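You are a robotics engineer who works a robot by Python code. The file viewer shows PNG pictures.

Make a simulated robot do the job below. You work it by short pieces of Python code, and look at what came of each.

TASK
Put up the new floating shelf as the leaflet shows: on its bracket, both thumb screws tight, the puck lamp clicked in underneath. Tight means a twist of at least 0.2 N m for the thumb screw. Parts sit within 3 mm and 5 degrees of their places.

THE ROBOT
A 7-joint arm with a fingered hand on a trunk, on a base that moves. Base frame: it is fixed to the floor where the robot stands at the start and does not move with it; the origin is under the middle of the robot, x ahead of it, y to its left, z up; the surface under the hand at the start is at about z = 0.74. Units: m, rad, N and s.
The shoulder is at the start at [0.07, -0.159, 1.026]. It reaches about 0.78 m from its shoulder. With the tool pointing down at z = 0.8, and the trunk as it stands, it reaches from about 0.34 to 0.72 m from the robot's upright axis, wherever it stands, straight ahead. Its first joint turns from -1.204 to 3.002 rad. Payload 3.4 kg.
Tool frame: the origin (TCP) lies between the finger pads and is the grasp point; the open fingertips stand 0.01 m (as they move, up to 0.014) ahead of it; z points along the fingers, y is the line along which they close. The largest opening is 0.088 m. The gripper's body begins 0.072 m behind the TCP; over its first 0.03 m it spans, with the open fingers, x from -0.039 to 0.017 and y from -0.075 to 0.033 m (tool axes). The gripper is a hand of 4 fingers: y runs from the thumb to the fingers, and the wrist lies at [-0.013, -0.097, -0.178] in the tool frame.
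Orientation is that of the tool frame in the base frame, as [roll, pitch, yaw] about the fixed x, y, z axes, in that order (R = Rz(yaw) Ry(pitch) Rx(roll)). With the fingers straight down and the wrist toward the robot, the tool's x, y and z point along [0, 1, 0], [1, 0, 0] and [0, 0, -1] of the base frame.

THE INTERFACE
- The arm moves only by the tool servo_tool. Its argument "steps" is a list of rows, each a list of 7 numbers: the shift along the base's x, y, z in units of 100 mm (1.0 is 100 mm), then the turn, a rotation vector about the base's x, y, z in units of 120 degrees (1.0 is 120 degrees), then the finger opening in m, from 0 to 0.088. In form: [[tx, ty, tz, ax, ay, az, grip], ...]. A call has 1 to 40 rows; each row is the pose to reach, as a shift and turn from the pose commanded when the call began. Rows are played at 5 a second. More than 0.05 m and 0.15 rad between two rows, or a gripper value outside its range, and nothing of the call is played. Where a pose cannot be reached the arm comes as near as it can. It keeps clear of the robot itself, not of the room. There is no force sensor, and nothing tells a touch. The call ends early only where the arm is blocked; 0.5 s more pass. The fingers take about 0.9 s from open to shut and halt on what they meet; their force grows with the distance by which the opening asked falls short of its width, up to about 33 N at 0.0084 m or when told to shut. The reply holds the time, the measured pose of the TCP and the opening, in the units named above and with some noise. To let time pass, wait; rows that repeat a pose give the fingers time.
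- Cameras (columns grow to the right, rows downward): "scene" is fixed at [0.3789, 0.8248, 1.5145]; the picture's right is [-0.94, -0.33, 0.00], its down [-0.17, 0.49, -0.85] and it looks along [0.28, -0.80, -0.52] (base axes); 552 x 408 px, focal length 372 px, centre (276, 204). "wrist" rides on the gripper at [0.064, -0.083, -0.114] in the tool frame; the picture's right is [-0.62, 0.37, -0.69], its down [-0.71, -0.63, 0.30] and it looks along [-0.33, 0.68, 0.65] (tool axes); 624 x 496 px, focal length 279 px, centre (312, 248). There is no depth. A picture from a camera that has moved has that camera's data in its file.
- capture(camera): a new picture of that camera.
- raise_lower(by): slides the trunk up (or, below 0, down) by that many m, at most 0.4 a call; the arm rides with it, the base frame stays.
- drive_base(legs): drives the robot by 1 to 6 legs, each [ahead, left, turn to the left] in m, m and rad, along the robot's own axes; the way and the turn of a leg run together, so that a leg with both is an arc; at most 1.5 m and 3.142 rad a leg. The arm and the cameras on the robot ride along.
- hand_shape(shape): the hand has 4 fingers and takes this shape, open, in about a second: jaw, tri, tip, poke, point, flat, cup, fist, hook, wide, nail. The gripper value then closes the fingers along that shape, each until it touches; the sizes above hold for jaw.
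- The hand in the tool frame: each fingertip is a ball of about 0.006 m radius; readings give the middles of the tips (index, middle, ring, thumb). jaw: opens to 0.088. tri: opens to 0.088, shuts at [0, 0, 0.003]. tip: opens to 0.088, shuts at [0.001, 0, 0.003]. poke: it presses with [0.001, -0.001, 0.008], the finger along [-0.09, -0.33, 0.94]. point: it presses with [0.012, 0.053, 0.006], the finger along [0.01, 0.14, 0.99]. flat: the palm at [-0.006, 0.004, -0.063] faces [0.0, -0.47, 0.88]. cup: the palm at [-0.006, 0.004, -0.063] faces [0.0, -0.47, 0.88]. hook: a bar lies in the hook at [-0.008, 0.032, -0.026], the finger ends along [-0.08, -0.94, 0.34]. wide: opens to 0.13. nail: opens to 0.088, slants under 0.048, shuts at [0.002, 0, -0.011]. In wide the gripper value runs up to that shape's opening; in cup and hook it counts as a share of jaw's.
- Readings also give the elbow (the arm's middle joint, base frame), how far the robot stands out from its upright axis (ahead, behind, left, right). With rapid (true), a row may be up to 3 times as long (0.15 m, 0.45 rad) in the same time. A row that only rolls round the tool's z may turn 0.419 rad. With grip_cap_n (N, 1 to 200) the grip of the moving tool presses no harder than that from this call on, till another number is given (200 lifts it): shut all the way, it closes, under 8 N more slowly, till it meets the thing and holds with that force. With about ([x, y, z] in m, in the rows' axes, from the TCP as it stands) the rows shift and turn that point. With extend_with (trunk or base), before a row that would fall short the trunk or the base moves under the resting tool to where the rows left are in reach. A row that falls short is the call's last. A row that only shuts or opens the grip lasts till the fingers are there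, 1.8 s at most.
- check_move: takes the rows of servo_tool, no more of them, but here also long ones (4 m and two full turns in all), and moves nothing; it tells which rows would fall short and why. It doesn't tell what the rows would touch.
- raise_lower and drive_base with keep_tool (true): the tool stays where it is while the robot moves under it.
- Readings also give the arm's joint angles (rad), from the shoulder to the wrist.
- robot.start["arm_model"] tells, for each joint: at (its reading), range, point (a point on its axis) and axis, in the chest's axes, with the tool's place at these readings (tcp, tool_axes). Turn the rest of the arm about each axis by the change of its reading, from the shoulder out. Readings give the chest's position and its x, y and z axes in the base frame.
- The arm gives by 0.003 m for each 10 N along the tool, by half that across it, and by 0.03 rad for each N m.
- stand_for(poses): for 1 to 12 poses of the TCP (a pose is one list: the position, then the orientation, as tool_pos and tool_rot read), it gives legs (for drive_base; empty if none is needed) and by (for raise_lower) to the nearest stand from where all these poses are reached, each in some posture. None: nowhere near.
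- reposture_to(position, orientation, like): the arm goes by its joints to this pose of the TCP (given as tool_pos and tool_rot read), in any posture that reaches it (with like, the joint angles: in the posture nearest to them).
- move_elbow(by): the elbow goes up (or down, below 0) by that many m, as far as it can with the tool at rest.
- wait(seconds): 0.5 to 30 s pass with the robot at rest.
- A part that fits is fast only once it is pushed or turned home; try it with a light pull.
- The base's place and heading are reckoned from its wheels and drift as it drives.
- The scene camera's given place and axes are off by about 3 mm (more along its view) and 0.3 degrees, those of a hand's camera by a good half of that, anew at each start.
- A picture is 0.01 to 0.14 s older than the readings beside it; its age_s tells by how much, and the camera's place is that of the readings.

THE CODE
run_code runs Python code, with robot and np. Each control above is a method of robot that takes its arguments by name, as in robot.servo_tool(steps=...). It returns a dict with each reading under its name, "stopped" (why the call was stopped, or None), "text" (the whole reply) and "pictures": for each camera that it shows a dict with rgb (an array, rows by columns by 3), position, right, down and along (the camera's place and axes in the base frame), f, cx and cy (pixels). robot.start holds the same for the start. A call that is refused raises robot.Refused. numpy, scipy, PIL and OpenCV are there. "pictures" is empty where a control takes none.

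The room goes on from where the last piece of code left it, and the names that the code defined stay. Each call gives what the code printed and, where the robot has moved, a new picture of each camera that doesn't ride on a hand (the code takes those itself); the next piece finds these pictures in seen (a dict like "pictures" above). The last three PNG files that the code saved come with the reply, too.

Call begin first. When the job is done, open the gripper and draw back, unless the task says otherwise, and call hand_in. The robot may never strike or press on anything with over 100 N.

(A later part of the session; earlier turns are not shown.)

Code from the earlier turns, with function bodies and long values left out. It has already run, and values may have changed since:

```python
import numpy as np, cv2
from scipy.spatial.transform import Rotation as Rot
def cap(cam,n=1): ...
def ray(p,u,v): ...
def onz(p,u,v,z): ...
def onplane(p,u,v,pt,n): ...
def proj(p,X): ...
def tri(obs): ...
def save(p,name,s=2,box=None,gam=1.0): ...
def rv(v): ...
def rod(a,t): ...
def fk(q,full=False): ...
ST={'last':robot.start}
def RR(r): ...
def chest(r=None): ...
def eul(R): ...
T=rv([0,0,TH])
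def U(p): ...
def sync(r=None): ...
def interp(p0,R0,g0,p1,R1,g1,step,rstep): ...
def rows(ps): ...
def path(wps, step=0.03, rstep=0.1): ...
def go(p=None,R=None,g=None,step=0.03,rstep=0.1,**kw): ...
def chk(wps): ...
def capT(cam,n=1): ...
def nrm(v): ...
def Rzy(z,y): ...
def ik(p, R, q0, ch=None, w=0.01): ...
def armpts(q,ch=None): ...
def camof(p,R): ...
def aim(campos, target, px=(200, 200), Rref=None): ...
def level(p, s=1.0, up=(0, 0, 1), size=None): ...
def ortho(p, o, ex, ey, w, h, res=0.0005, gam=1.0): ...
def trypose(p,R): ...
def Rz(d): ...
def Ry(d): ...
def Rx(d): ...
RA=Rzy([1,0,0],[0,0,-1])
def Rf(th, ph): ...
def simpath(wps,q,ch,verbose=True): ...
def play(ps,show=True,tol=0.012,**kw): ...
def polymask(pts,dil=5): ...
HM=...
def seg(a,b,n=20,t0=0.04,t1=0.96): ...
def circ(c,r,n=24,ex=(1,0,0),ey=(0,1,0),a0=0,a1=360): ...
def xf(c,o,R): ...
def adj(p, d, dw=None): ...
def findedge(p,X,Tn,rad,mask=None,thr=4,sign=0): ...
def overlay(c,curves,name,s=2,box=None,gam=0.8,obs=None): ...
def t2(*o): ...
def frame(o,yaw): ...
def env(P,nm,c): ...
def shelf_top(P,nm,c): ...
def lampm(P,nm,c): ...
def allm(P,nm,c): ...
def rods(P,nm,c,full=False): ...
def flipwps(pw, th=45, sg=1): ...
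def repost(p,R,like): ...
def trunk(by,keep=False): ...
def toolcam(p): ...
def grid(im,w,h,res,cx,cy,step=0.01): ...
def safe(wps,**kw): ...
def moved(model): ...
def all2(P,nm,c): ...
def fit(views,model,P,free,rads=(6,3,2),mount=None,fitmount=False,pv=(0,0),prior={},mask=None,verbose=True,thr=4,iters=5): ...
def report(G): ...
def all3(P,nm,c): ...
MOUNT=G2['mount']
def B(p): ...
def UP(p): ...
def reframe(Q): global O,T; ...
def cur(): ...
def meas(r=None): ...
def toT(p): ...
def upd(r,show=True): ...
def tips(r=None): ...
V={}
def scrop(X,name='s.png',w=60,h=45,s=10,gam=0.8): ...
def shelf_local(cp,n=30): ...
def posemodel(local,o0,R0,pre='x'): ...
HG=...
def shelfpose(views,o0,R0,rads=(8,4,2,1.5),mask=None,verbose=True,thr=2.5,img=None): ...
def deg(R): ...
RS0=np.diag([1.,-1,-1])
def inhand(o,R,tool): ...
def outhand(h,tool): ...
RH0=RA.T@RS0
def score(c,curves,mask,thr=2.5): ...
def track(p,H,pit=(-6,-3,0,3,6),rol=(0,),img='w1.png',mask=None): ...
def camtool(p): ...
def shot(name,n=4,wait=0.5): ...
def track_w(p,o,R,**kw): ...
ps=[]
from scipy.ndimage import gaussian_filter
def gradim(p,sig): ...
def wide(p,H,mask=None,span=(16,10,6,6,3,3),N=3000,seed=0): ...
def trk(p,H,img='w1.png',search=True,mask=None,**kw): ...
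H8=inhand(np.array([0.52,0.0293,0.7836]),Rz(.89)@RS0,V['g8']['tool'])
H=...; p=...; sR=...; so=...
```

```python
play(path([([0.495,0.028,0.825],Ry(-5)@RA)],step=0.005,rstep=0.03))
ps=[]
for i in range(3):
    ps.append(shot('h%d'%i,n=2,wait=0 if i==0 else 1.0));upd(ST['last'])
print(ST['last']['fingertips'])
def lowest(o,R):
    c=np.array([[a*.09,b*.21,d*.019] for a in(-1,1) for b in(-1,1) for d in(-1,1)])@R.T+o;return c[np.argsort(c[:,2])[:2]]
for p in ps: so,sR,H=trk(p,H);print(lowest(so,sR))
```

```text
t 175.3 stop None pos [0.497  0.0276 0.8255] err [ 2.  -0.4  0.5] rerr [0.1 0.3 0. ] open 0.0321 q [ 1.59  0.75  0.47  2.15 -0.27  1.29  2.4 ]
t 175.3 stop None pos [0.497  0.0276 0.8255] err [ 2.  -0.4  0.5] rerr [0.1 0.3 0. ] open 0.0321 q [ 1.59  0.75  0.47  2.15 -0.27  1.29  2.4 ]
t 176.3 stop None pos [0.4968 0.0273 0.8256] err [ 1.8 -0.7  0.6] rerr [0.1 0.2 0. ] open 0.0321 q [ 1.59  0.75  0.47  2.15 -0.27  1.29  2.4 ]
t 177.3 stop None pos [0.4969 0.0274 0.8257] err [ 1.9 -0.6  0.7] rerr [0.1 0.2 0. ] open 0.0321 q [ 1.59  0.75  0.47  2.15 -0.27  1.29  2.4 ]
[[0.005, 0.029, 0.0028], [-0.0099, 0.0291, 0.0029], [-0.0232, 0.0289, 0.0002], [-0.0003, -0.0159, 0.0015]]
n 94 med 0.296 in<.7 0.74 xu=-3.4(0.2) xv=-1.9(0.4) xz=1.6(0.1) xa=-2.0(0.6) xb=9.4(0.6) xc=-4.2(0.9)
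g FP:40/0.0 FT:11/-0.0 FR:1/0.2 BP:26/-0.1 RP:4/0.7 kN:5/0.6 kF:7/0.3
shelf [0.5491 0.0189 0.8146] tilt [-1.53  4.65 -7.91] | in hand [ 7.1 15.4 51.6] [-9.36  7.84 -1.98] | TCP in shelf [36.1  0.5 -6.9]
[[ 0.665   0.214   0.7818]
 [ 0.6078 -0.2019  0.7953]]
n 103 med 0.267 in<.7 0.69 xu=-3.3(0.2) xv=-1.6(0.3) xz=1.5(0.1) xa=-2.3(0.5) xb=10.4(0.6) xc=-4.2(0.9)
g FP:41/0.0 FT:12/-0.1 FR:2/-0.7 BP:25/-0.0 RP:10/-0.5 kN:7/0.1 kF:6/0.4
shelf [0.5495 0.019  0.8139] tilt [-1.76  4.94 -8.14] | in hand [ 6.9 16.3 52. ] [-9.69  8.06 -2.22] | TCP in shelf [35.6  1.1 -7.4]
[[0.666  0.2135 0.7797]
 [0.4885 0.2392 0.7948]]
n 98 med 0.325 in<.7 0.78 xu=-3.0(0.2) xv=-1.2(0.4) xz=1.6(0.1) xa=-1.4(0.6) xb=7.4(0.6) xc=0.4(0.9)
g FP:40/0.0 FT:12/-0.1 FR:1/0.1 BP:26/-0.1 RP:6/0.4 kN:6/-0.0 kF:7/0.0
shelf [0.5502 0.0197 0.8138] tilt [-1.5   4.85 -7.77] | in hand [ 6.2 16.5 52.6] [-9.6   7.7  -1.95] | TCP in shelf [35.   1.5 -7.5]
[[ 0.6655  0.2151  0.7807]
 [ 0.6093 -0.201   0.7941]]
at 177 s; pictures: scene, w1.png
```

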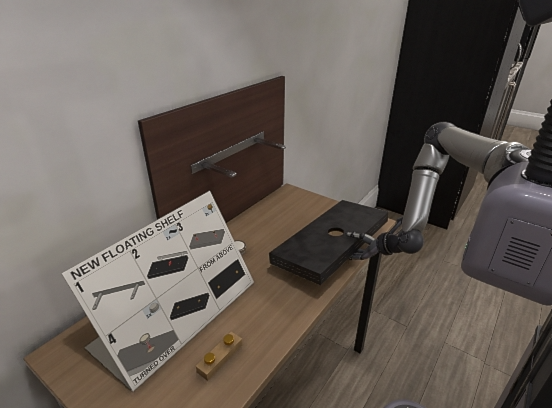

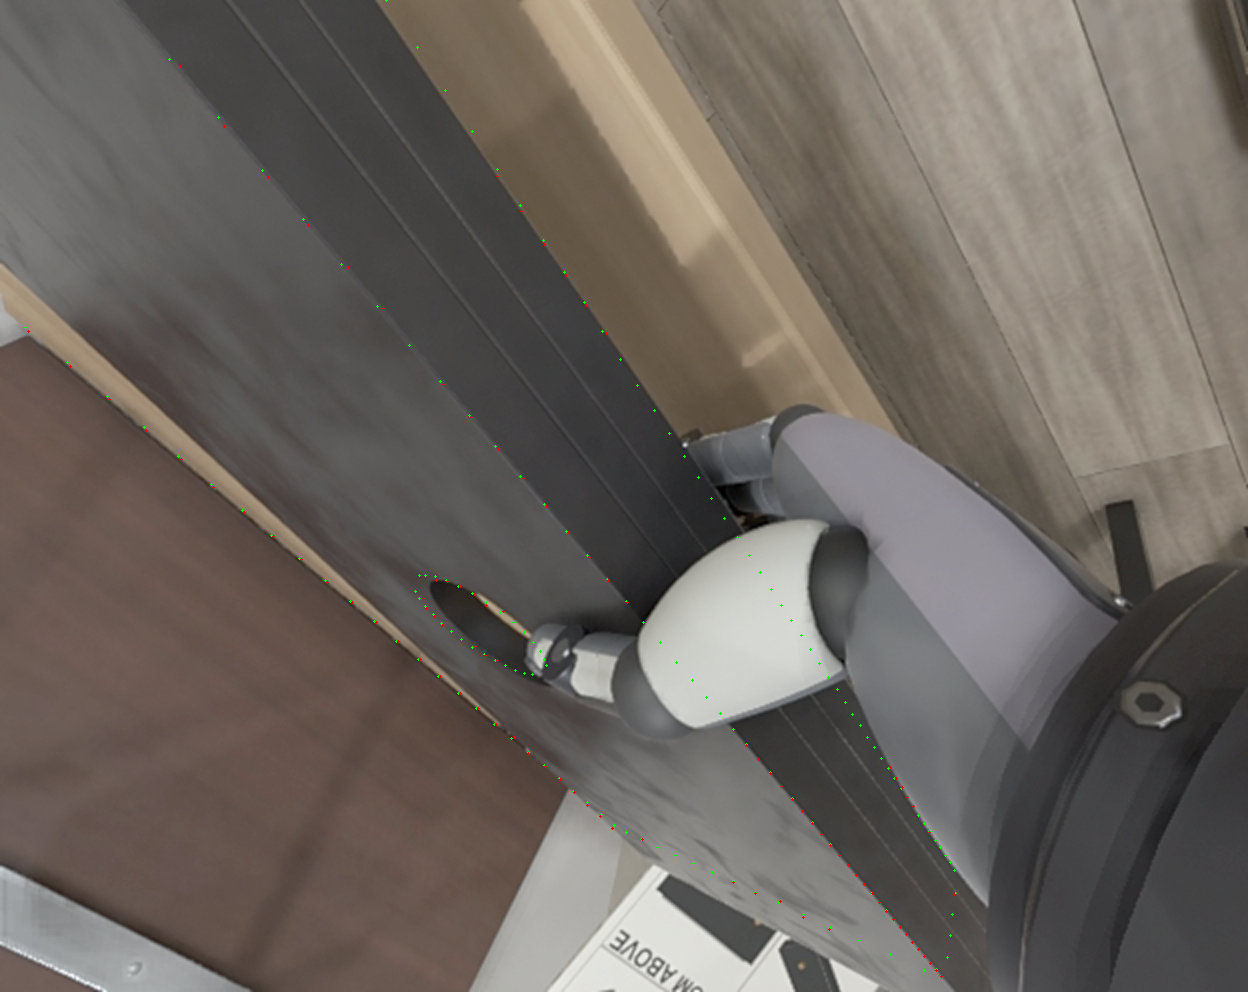

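```python
def tweak(H,a=0,b=0,c=0,d=(0,0,0)):
    D=Rx(a)@Ry(b)@Rz(c);return (D@H[0]+np.array(d)*1e-3,D@H[1])
def trk(p,H,img='w1.png',mask=None,cands=None,search=True,verbose=False,**kw):
    mask=HG if mask is None else mask;c=adj(p,MOUNT);best=None
    hs=[H]
    if search: hs.append(wide(p,H,mask,**kw))
    hs=[tweak(h,*t) for h in hs for t in (cands or [(0,0,0),(-2.5,0,0),(2.5,0,0)])]
    for h in hs:
        o,R=shelfpose({'g':p},*outhand(h,p['tool']),rads=(5,3,2),mask=mask,verbose=False)
        s=score(c,{k:xf(v,o,R) for k,v in shelf_local((c['position']-o)@R).items()},mask)
        if best is None or s>best[0]: best=(s,o,R)
    o,R=shelfpose({'g':p},best[1],best[2],rads=(2,1.5),mask=mask,img=img,verbose=verbose)
    h=inhand(o,R,p['tool'])
    print('score',best[0],'shelf',o,'tilt',deg(R@(RS0.T if R[2,2]<0 else np.eye(3))),'| in hand',np.round(h[0]*1e3,1),deg(h[1]@RH0.T),'| TCP in shelf',np.round(-h[0]@h[1]*1e3+[90,0,0],1))
    return o,R,h
for p in ps:
    so,sR,H=trk(p,H,search=False,cands=[(0,0,0),(-2,0,2),(-3,-2,3),(-4,-2,2),(-2,-2,4)],verbose=True);print(lowest(so,sR))
d=np.abs(ps[0]['rgb'].astype(int)-ps[2]['rgb']).sum(2);save(np.clip(d*4,0,255).astype(np.uint8),'d.png')
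```

```text
n 104 med 0.194 in<.7 0.86 xu=0.1(0.1) xv=0.0(0.2) xz=-0.0(0.1) xa=0.2(0.4) xb=-0.3(0.5) xc=-0.0(0.8)
g FP:36/-0.0 FT:13/0.1 BP:28/-0.1 RP:11/0.2 kN:8/-0.0 kF:8/-0.1
score 89 shelf [0.5469 0.0265 0.8131] tilt [ 1.7   6.43 -2.97] | in hand [-0.5 16.7 49.3] [-11.15   3.04   1.46] | TCP in shelf [38.4  2.9 -6.9]
[[ 0.6229 -0.187   0.7785]
 [ 0.6453  0.2323  0.7897]]
n 103 med 0.22 in<.7 0.84 xu=-0.0(0.1) xv=-0.0(0.2) xz=0.0(0.1) xa=-0.0(0.4) xb=0.2(0.5) xc=0.1(0.8)
g FP:36/-0.0 FT:13/0.1 BP:27/-0.2 RP:11/0.2 kN:8/-0.1 kF:8/-0.0
score 86 shelf [0.5471 0.0265 0.8131] tilt [ 1.66  6.4  -2.93] | in hand [-0.6 16.9 49.5] [-11.16   3.     1.42] | TCP in shelf [38.2  3.  -7. ]
[[ 0.6233 -0.187   0.7787]
 [ 0.6454  0.2323  0.7896]]
n 102 med 0.195 in<.7 0.88 xu=0.0(0.1) xv=0.0(0.2) xz=-0.0(0.1) xa=-0.1(0.4) xb=-0.0(0.5) xc=-0.1(0.8)
g FP:36/-0.0 FT:13/0.1 BP:26/-0.1 RP:11/0.2 kN:8/-0.0 kF:8/0.3
score 88 shelf [0.5469 0.0264 0.8132] tilt [ 1.68  6.45 -2.98] | in hand [-0.5 16.7 49.3] [-11.21   3.05   1.44] | TCP in shelf [38.5  2.9 -6.9]
[[ 0.6228 -0.1872  0.7787]
 [ 0.6453  0.2321  0.7897]]
at 177 s; pictures: w1.png, d.png
```

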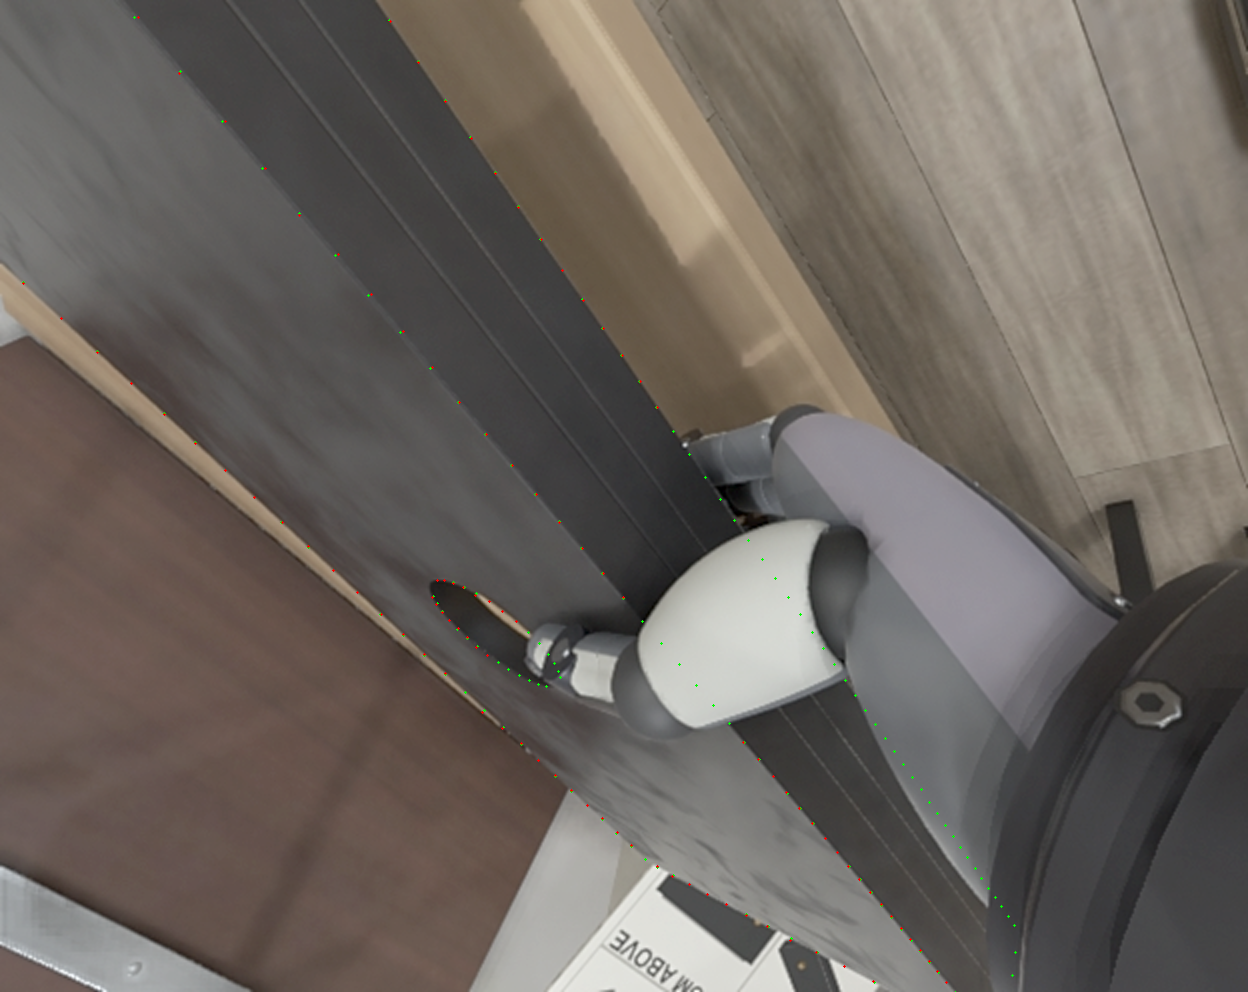

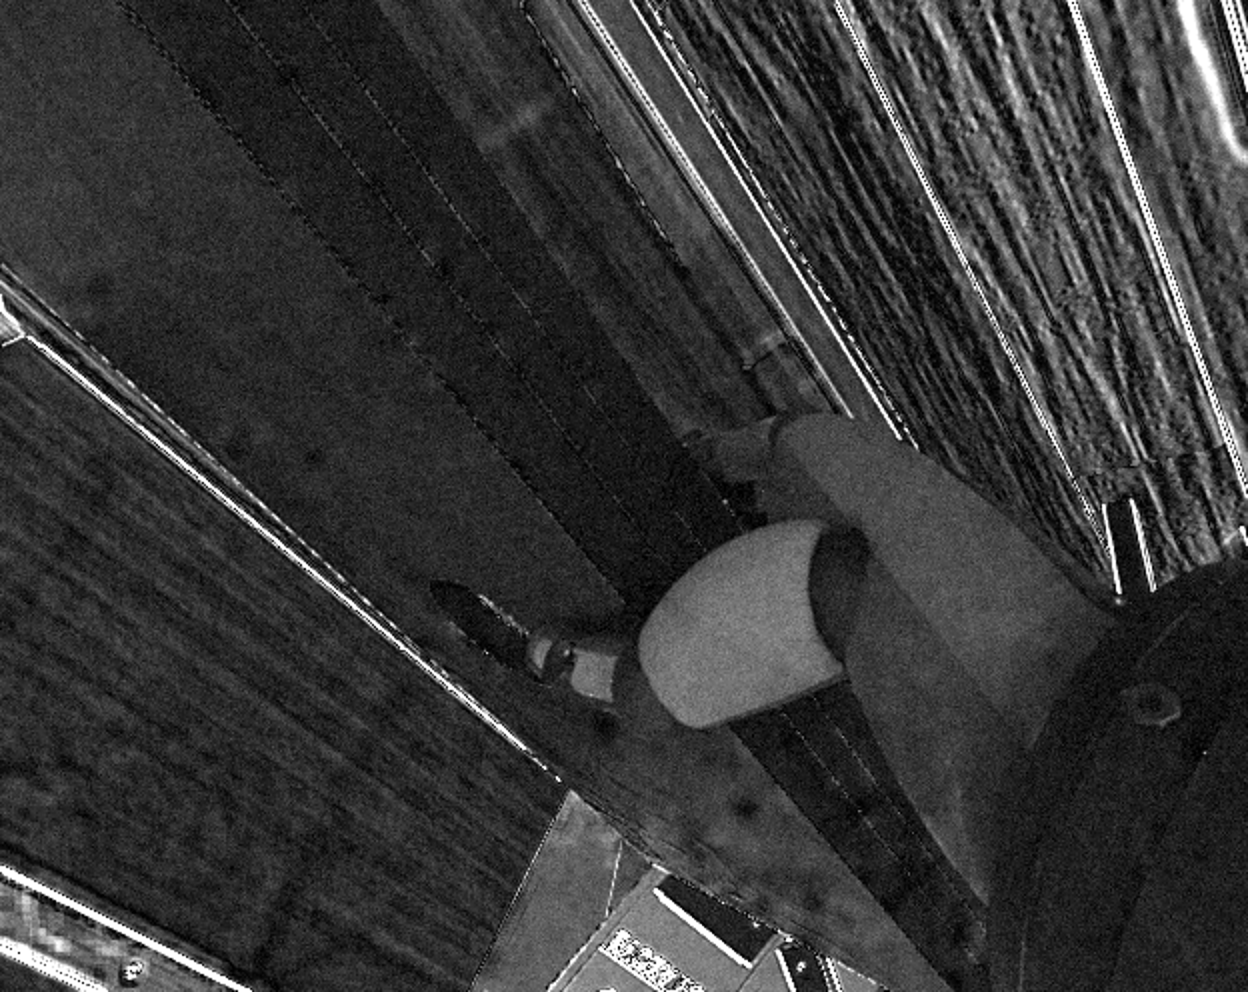

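```python
def toolfor(o,R,H):
    Rt=R@H[1].T;return o-Rt@H[0],Rt
def tilted(beta,ue,gap=0.007,v=0.03):
    R=Ry(beta)@RS0;e=R@[0.09,0,0.019];return np.array([ue,v,0.7657+gap])-e,R
st=[toolfor(*tilted(b,u),H) for b,u in((12,0.63),(22,0.628),(32,0.62),(45,0.605),(57,0.59),(68,0.57),(78,0.55),(88,0.53))]
print(chk(st))
simpath([cur()]+st,np.array(ST['last']['joint angles']),(UP(chest()[0]),T.T@chest()[1]))
```

```text
every row is in reach
fingertips at the last pose, as now bent (base frame): [[0.505, -0.134, 0.905], [0.509, -0.12, 0.906], [0.512, -0.107, 0.91], [0.549, -0.141, 0.917]]
[0.5  0.03 0.83] [ 1.7   0.77  0.42  2.19 -0.19  1.15  2.33] 0.0 el [ 0.33 -0.14  1.16] wr [0.32 0.03 0.93]
[0.51 0.03 0.85] [1.94 0.75 0.36 2.24 0.11 0.92 2.22] 0.0 el [ 0.32 -0.14  1.21] wr [0.35 0.03 0.98]
[0.51 0.03 0.87] [2.17 0.63 0.28 2.23 0.46 0.67 2.11] 0.0 el [ 0.32 -0.12  1.27] wr [0.38 0.03 1.02]
[0.52 0.03 0.89] [2.38 0.16 0.05 2.12 0.9  0.12 2.08] 0.0001 el [ 0.32 -0.    1.34] wr [0.43 0.03 1.07]
[0.53 0.03 0.91] [ 2.37 -0.23 -0.19  1.93  0.81 -0.46  2.41] 0.0 el [0.32 0.1  1.34] wr [0.48 0.03 1.1 ]
[0.54 0.03 0.91] [ 2.29 -0.31 -0.31  1.73  0.67 -0.8   2.59] 0.0 el [0.33 0.12 1.32] wr [0.52 0.03 1.12]
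[0.55 0.03 0.92] [ 2.19 -0.31 -0.37  1.52  0.57 -1.08  2.7 ] 0.0 el [0.35 0.12 1.3 ] wr [0.56 0.03 1.12]
[0.55 0.03 0.92] [ 2.06 -0.26 -0.41  1.27  0.5  -1.34  2.79] 0.0 el [0.37 0.1  1.27] wr [0.6  0.03 1.11]
at 177 s; pictures: scene
```

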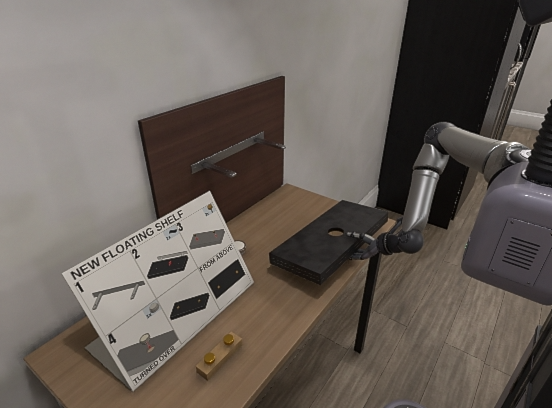

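```python
play(path(st[:4],step=0.01,rstep=0.05))
p=shot('t1',n=2);upd(ST['last']);so,sR,H=trk(p,H,search=False);print(lowest(so,sR))
```

```text
t 181.2 stop None pos [0.5251 0.0264 0.8919] err [ 1.8 -0.7  0.8] rerr [ 0.2  0.1 -0.3] open 0.0321 q [2.37 0.25 0.09 2.12 1.12 0.19 1.8 ]
t 181.7 stop None pos [0.5246 0.0268 0.8911] err [ 1.4 -0.3  0. ] rerr [ 0.2  0.  -0.1] open 0.0321 q [2.37 0.25 0.09 2.11 1.12 0.18 1.8 ]
score 89 shelf [0.5578 0.0292 0.8479] tilt [ 0.04 46.2  -0.3 ] | in hand [-0.6 18.3 50.9] [-12.25   3.36   1.5 ] | TCP in shelf [36.5  3.4 -7.2]
[[ 0.6074  0.2388  0.7695]
 [ 0.6054 -0.1812  0.7701]]
at 182 s; pictures: scene, w1.png
```

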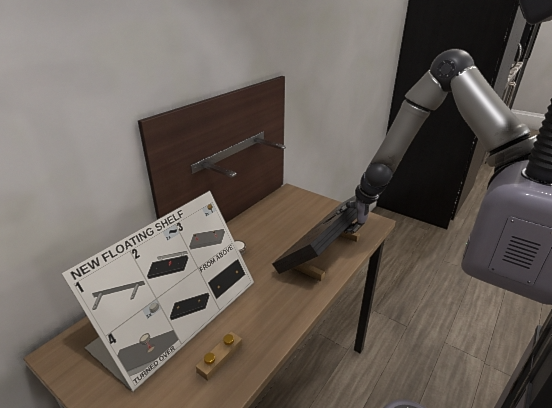

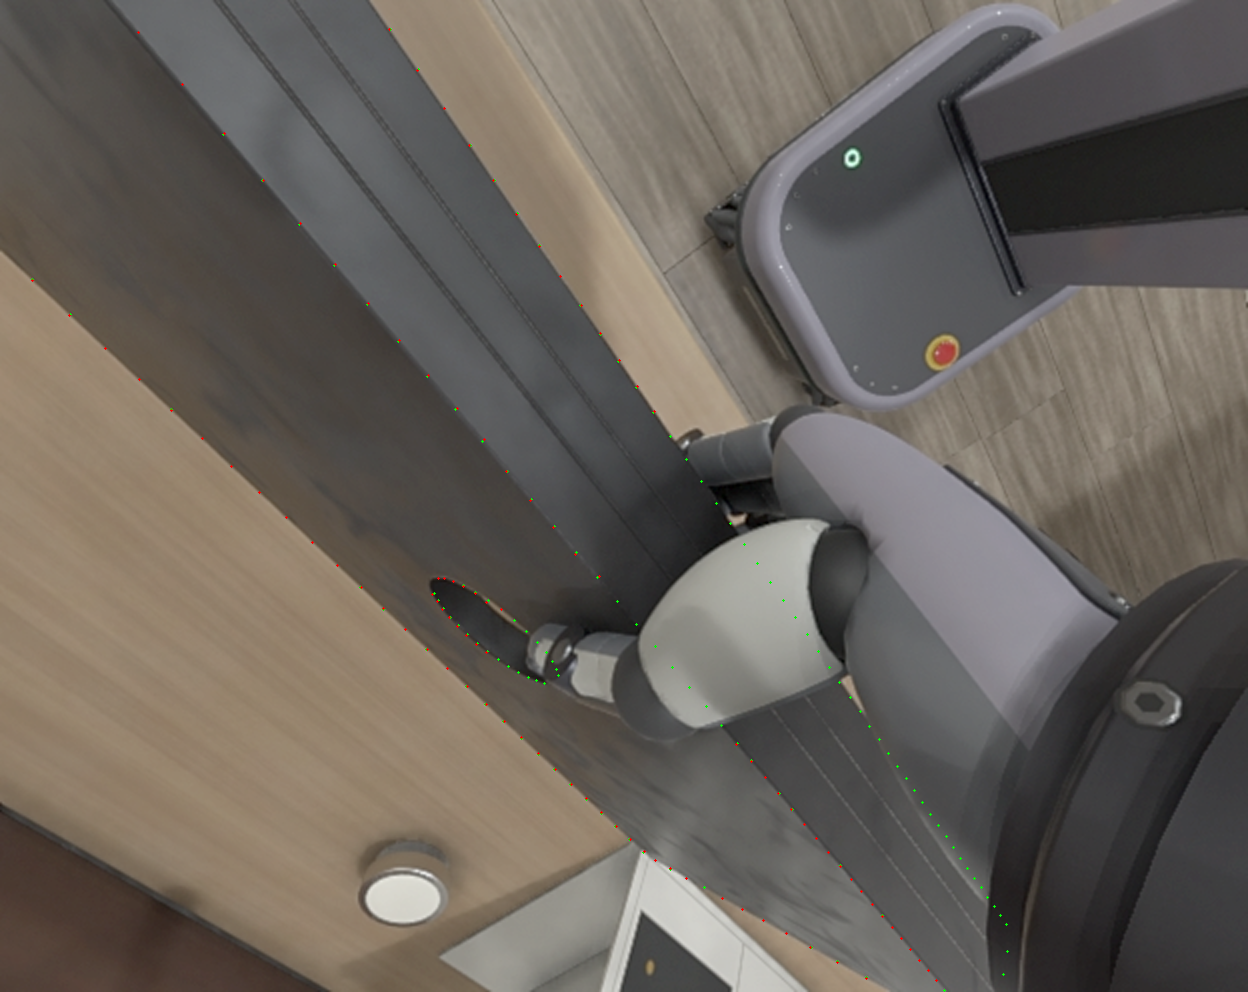

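```python
st=[toolfor(*tilted(b,u),H) for b,u in((57,0.59),(68,0.575),(78,0.56),(88,0.54))]
t=chk(st);print(t);assert t.startswith('every')
play(path(st,step=0.012,rstep=0.065))
p=shot('t2',n=2,wait=0);upd(ST['last']);p2=shot('t3',n=2,wait=2.0)
so,sR,H=trk(p,H,search=False);print(lowest(so,sR))
so,sR,H=trk(p2,H,search=False);print(lowest(so,sR));print(ST['last']['fingertips'])
```

```text
every row is in reach
fingertips at the last pose, as now bent (base frame): [[0.514, -0.137, 0.907], [0.518, -0.124, 0.906], [0.522, -0.11, 0.911], [0.558, -0.144, 0.919]]
t 185.6 stop None pos [0.5615 0.0244 0.9167] err [ 0.3 -2.2 -0.3] rerr [ 0.1 -0.5  0.1] open 0.0313 q [1.91 0.51 0.77 1.24 2.32 1.45 0.38]
t 185.6 stop None pos [0.5615 0.0244 0.9167] err [ 0.3 -2.2 -0.3] rerr [ 0.1 -0.5  0.1] open 0.0313 q [1.91 0.51 0.77 1.24 2.32 1.45 0.38]
score 24 shelf [0.5629 0.0187 0.8913] tilt [ 120.3    -9.61 -122.96] | in hand [ 9.1  6.6 25.2] [-16.12  13.23  -0.51] | TCP in shelf [62.5 -3.   0.8]
[[0.5762 0.2101 0.7659]
 [0.5383 0.2096 0.7668]]
score 23 shelf [0.564  0.0189 0.892 ] tilt [ 120.75   -9.06 -121.72] | in hand [ 8.8  5.7 25. ] [-15.4   13.29  -1.23] | TCP in shelf [63.1 -2.7  1.2]
[[0.5765 0.2102 0.7662]
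 [0.5385 0.2092 0.7666]]
[[0.0056, 0.0298, 0.0036], [-0.0099, 0.0284, 0.0044], [-0.023, 0.0281, -0.0005], [-0.0001, -0.0153, 0.0019]]
at 188 s; pictures: scene, w1.png
```

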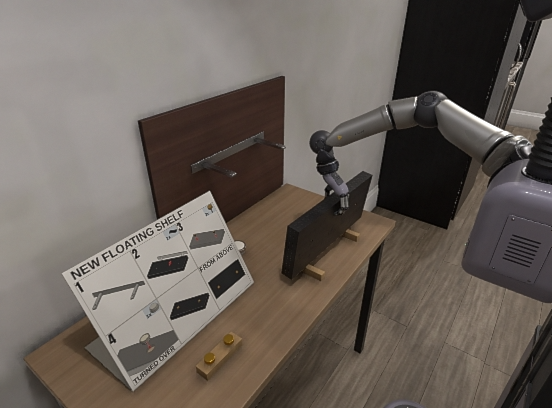

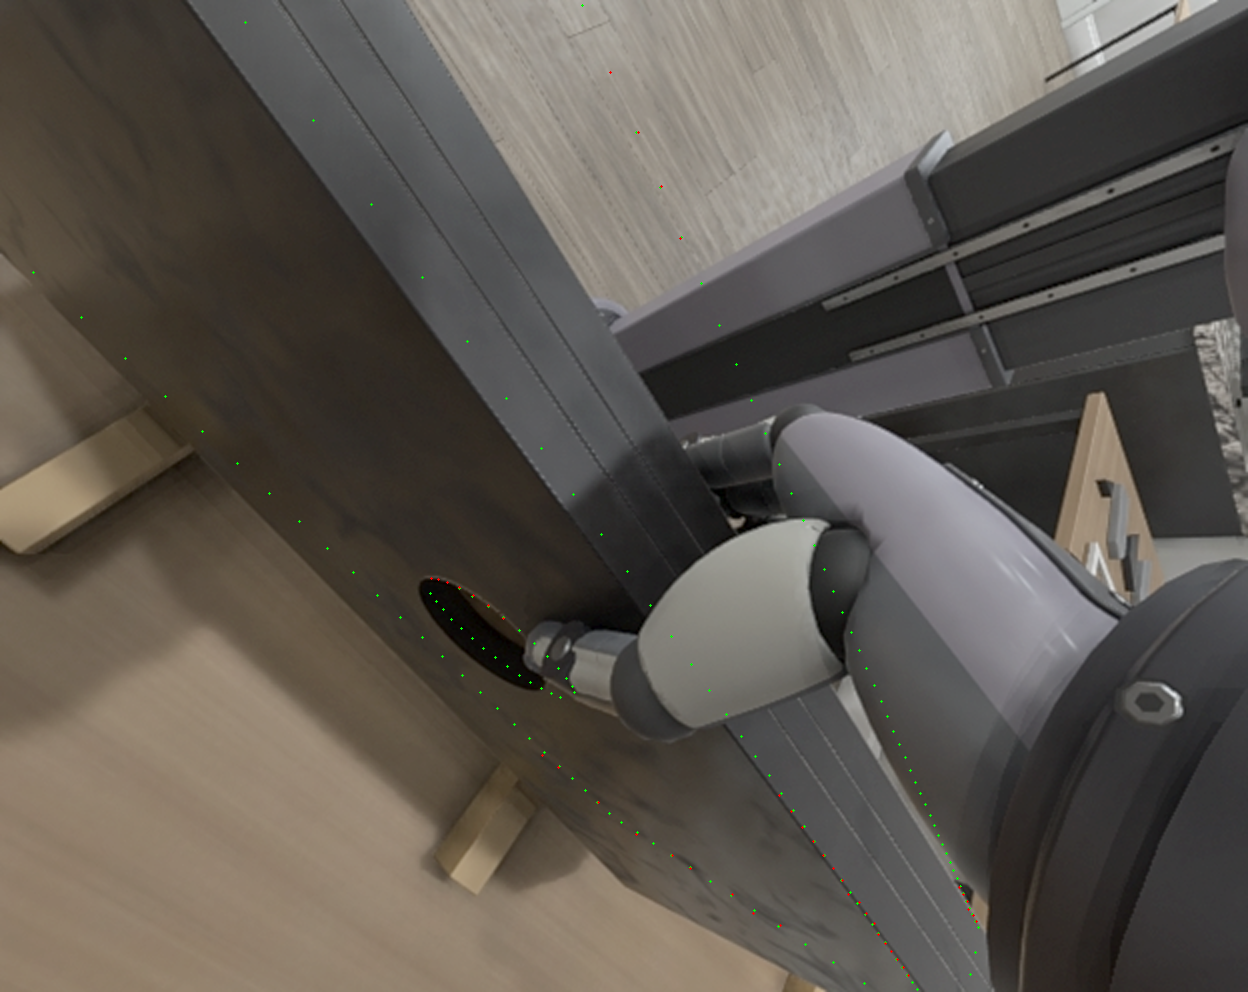

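```python
H0=(np.array([-0.6,18.3,50.9])*1e-3,rv(np.radians([-12.25,3.36,1.5]))@RH0)
def tilt(R):
    return deg(R@RS0.T),deg(R)
so,sR,H=trk(p,H0,verbose=True);print(lowest(so,sR),sR)
so,sR,H=trk(p2,H,search=False);print(lowest(so,sR))
S=scrop([0.56,0.03,0.86],w=80,h=65,s=7)
```

```text
n 114 med 0.21 in<.7 0.78 xu=-0.0(0.0) xv=0.0(0.2) xz=-0.0(0.1) xa=-0.0(0.6) xb=-0.0(0.4) xc=0.0(0.3)
g FP:31/-0.1 FT:31/0.1 BP:26/-0.2 RP:9/0.0 kN:7/-0.5 kF:10/0.3
score 87 shelf [0.5608 0.028  0.8637] tilt [ 1.9  84.56 -3.  ] | in hand [ 1.3 15.5 51.9] [-9.22  4.62  4.55] | TCP in shelf [36.3  2.1 -7. ]
[[0.5621 0.2373 0.7702]
 [0.5998 0.2353 0.7738]] [[ 0.094  -0.0556 -0.994 ]
 [-0.015  -0.9984  0.0544]
 [-0.9955  0.0098 -0.0947]]
score 89 shelf [0.562  0.0289 0.8636] tilt [ 1.5  83.66 -2.47] | in hand [ 0.4 14.7 52.5] [-8.38  4.44  3.94] | TCP in shelf [36.   3.  -6.9]
[[ 0.5625  0.2383  0.7703]
 [ 0.5435 -0.1812  0.7738]]
at 188 s; pictures: w1.png, s.png
```

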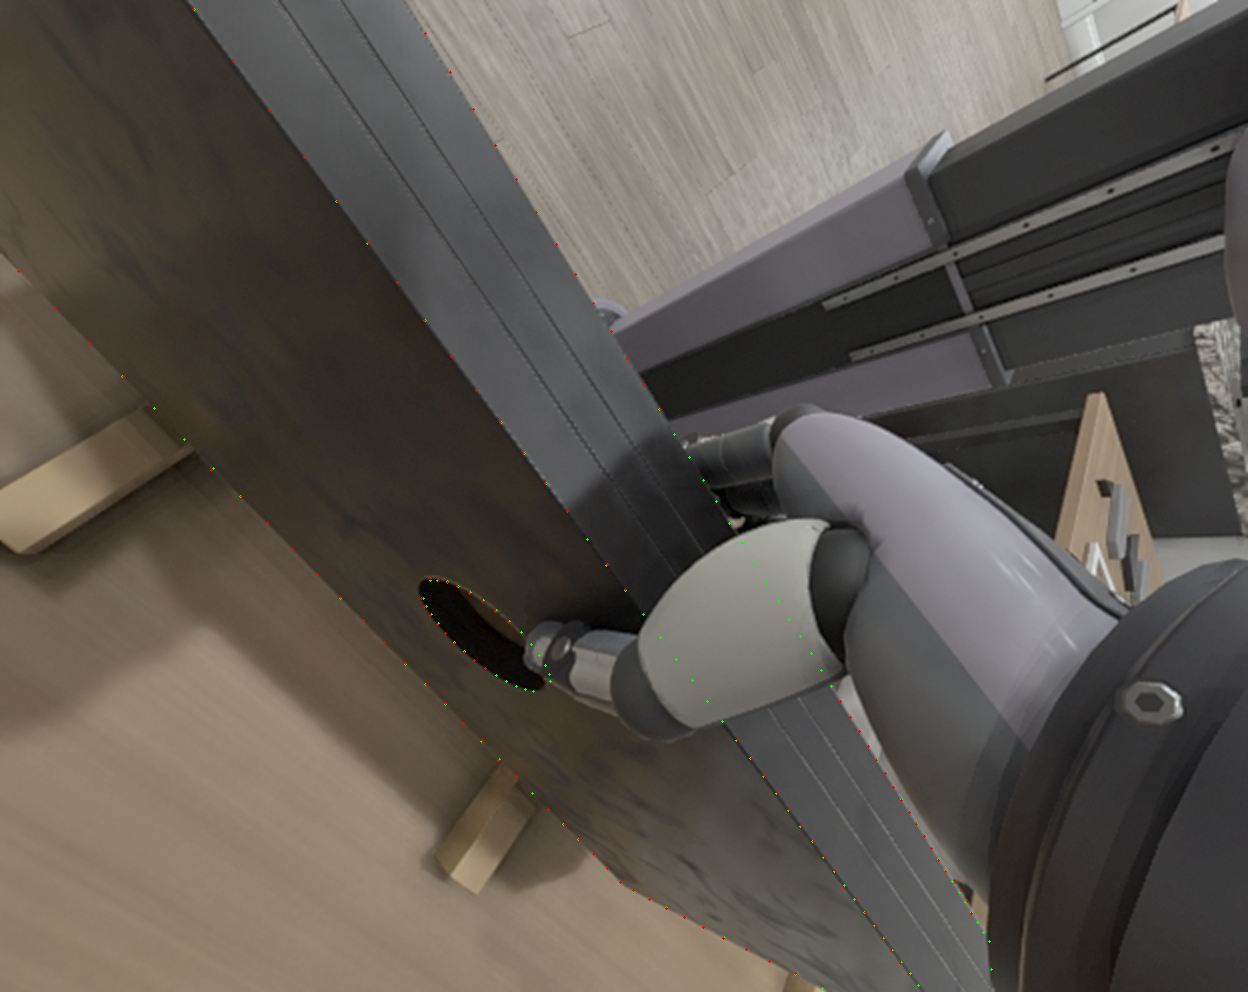

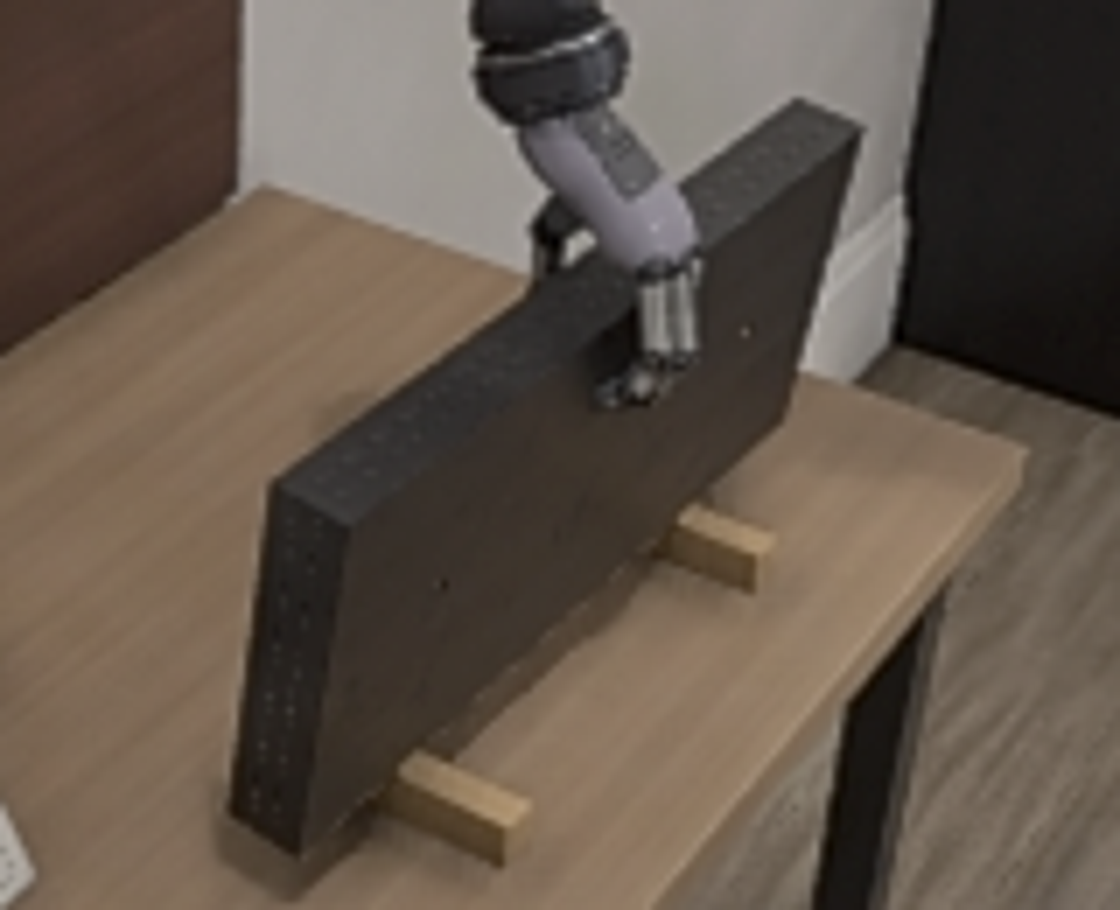

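```python
def standing(u,gap,v=0.03,psi=0):
    return np.array([u,v,0.7657+0.09+gap]),Rz(psi)@Ry(90)@RS0
st=[toolfor(*standing(0.54,0.006),H),toolfor(*standing(0.54,-0.001),H)]
fin=(np.array([0.54+0.002,0.028,0.7657+0.18-0.05]),Ry(90)@RA)
t=chk(st+[fin]);print(t);assert t.startswith('every')
play(path(st[:1],step=0.006,rstep=0.03));play(path(st[1:],step=0.002))
p=shot('t4',n=2);upd(ST['last']);so,sR,H=trk(p,H);print(lowest(so,sR),deg(sR@(Ry(90)@RS0).T))
```

```text
every row is in reach
fingertips at the last pose, as now bent (base frame): [[0.496, -0.13, 0.892], [0.5, -0.115, 0.892], [0.505, -0.103, 0.896], [0.54, -0.138, 0.894]]
t 189.7 stop None pos [0.5477 0.0265 0.9148] err [ 0.8 -0.5 -0.9] rerr [ 0.1 -0.5  0.2] open 0.0308 q [1.88 0.49 0.78 1.2  2.35 1.54 0.32]
t 191.0 stop None pos [0.549  0.0265 0.9085] err [ 2.  -0.5 -0.2] rerr [0.2 0.1 0.1] open 0.0309 q [1.85 0.48 0.78 1.17 2.35 1.55 0.31]
t 191.5 stop None pos [0.5488 0.0266 0.9085] err [ 1.9 -0.3 -0.2] rerr [0.2 0.1 0.1] open 0.0309 q [1.85 0.48 0.78 1.17 2.35 1.55 0.31]
score 86 shelf [0.5435 0.0308 0.8551] tilt [-1.53 89.01  1.8 ] | in hand [ 0.2 13.2 52.5] [-7.29  4.42  1.95] | TCP in shelf [36.4  3.6 -6.5]
[[ 0.5338 -0.1795  0.7642]
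 [ 0.5718 -0.1781  0.7649]] [ 0.17 -0.98  2.12]
at 192 s; pictures: scene, w1.png
```

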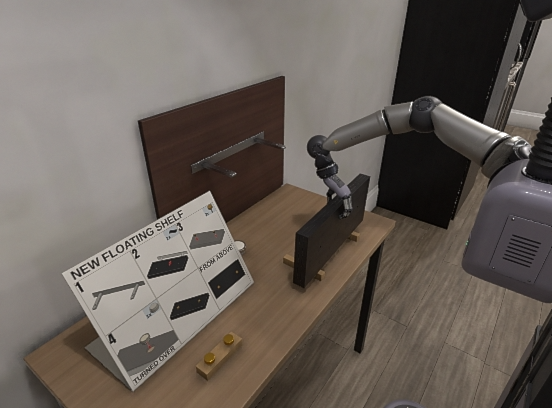

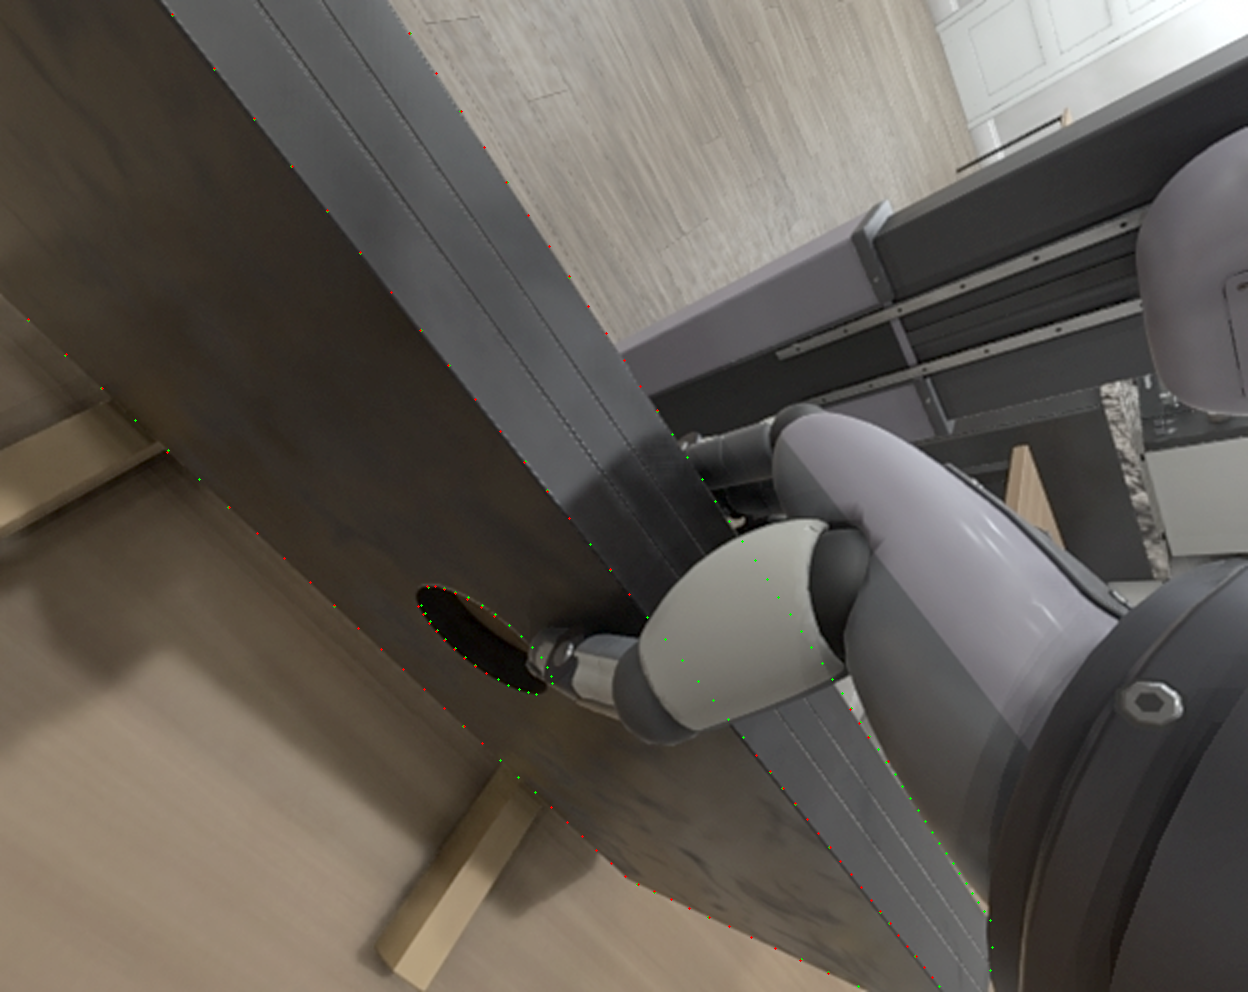

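```python
play(path([(None,None,0.056)]))
p=shot('t5',n=3);upd(ST['last']);print(ST['last']['fingertips'])
HG2=HG|HM
so,sR,H=trk(p,H,mask=HG2);print(lowest(so,sR),deg(sR@(Ry(90)@RS0).T))
```

```text
t 193.6 stop None pos [0.5492 0.0275 0.9084] err [ 2.2  0.5 -0.3] rerr [0.2 0.1 0.1] open 0.0557 q [1.84 0.47 0.78 1.15 2.36 1.56 0.3 ]
t 194.1 stop None pos [0.5493 0.0275 0.9084] err [ 2.3  0.5 -0.3] rerr [0.2 0.1 0.1] open 0.0557 q [1.84 0.47 0.78 1.15 2.36 1.56 0.3 ]
[[0.0051, 0.0338, 0.0034], [-0.0104, 0.033, 0.0035], [-0.0221, 0.0343, -0.0008], [0.0002, -0.0348, 0.0033]]
score 91 shelf [0.5442 0.031  0.853 ] tilt [-1.71 89.78  1.59] | in hand [ 0.8 12.4 53.3] [-8.07  4.58  1.95] | TCP in shelf [35.6  3.2 -4.9]
[[0.5178 0.2401 0.7626]
 [0.5558 0.2415 0.7628]] [-0.07 -0.21  2.1 ]
at 194 s; pictures: scene, w1.png
```

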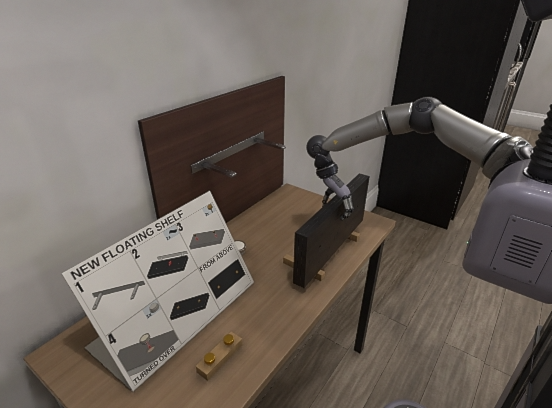

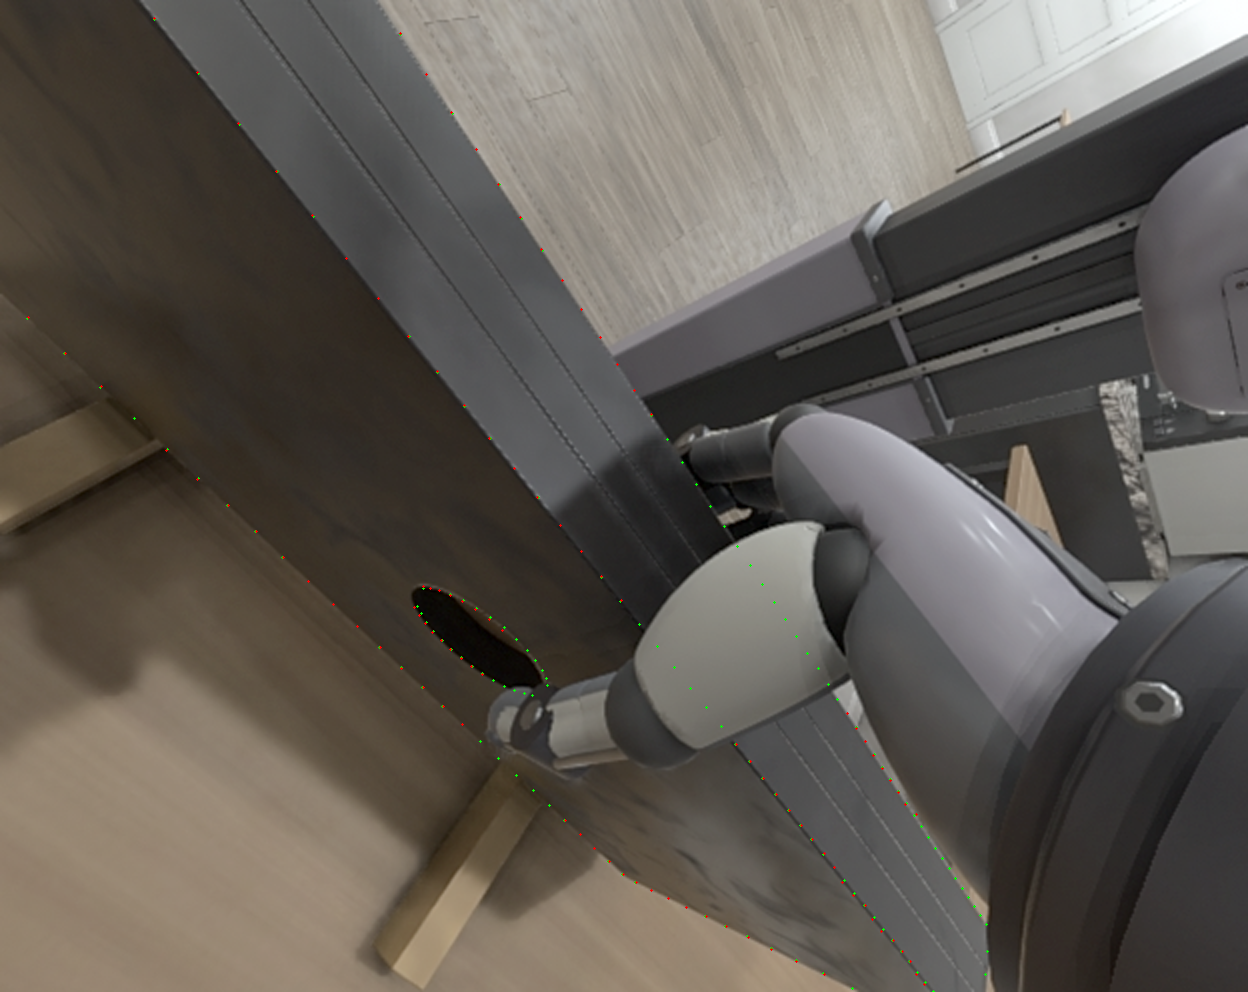

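```python
def Hdes(depth,b=0,c=0,pit=0):
    R=Rx(pit)@RH0;return (-R@(np.array([depth-90,b,c])*1e-3),R)
def regrip_pose(H,Hd): return toolfor(*outhand(H,cur()),Hd)
for d in (42,49):
    Hd=Hdes(d,2,-1.5,0);w=regrip_pose(H,Hd);print(w[0])
    safe([w],step=0.003,rstep=0.03)
    p=shot('t6',n=3);print(ST['last']['fingertips'])
    so,sR,H=trk(p,Hd,mask=HG2,span=(4,3,3,4,4,4));print(deg(sR@(Ry(90)@RS0).T))
```

```text
[0.5436 0.0281 0.9023]
t 195.8 stop None pos [0.5441 0.0272 0.9023] err [ 0.5 -0.9  0. ] rerr [ 0.1  0.  -0.2] open 0.0557 q [1.75 0.35 0.77 0.95 2.4  1.72 0.32]
[[0.0051, 0.0338, 0.0034], [-0.0104, 0.033, 0.0035], [-0.0221, 0.0343, -0.0008], [0.0002, -0.0348, 0.0033]]
score 71 shelf [0.546  0.0291 0.8558] tilt [-1.54 89.83  1.63] | in hand [-2.2  0.9 47.4] [-0.24 -0.39 -0.27] | TCP in shelf [42.6  1.9 -0.7]
[ 0.06 -0.16  2.02]
[0.5444 0.028  0.8958]
t 197.6 stop None pos [0.5448 0.0277 0.8961] err [ 0.5 -0.3  0.3] rerr [0.2 0.1 0.1] open 0.0557 q [1.73 0.35 0.77 0.92 2.4  1.72 0.3 ]
[[0.0051, 0.0338, 0.0034], [-0.0104, 0.033, 0.0035], [-0.0221, 0.0343, -0.0008], [0.0002, -0.0348, 0.0033]]
score 66 shelf [0.5455 0.029  0.8554] tilt [-1.54 89.88  1.67] | in hand [-2.1  1.8 41.7] [0.06 0.13 0.2 ] | TCP in shelf [48.3  2.2 -1.8]
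[ 0.08 -0.11  2.04]
at 198 s; pictures: scene, w1.png
```

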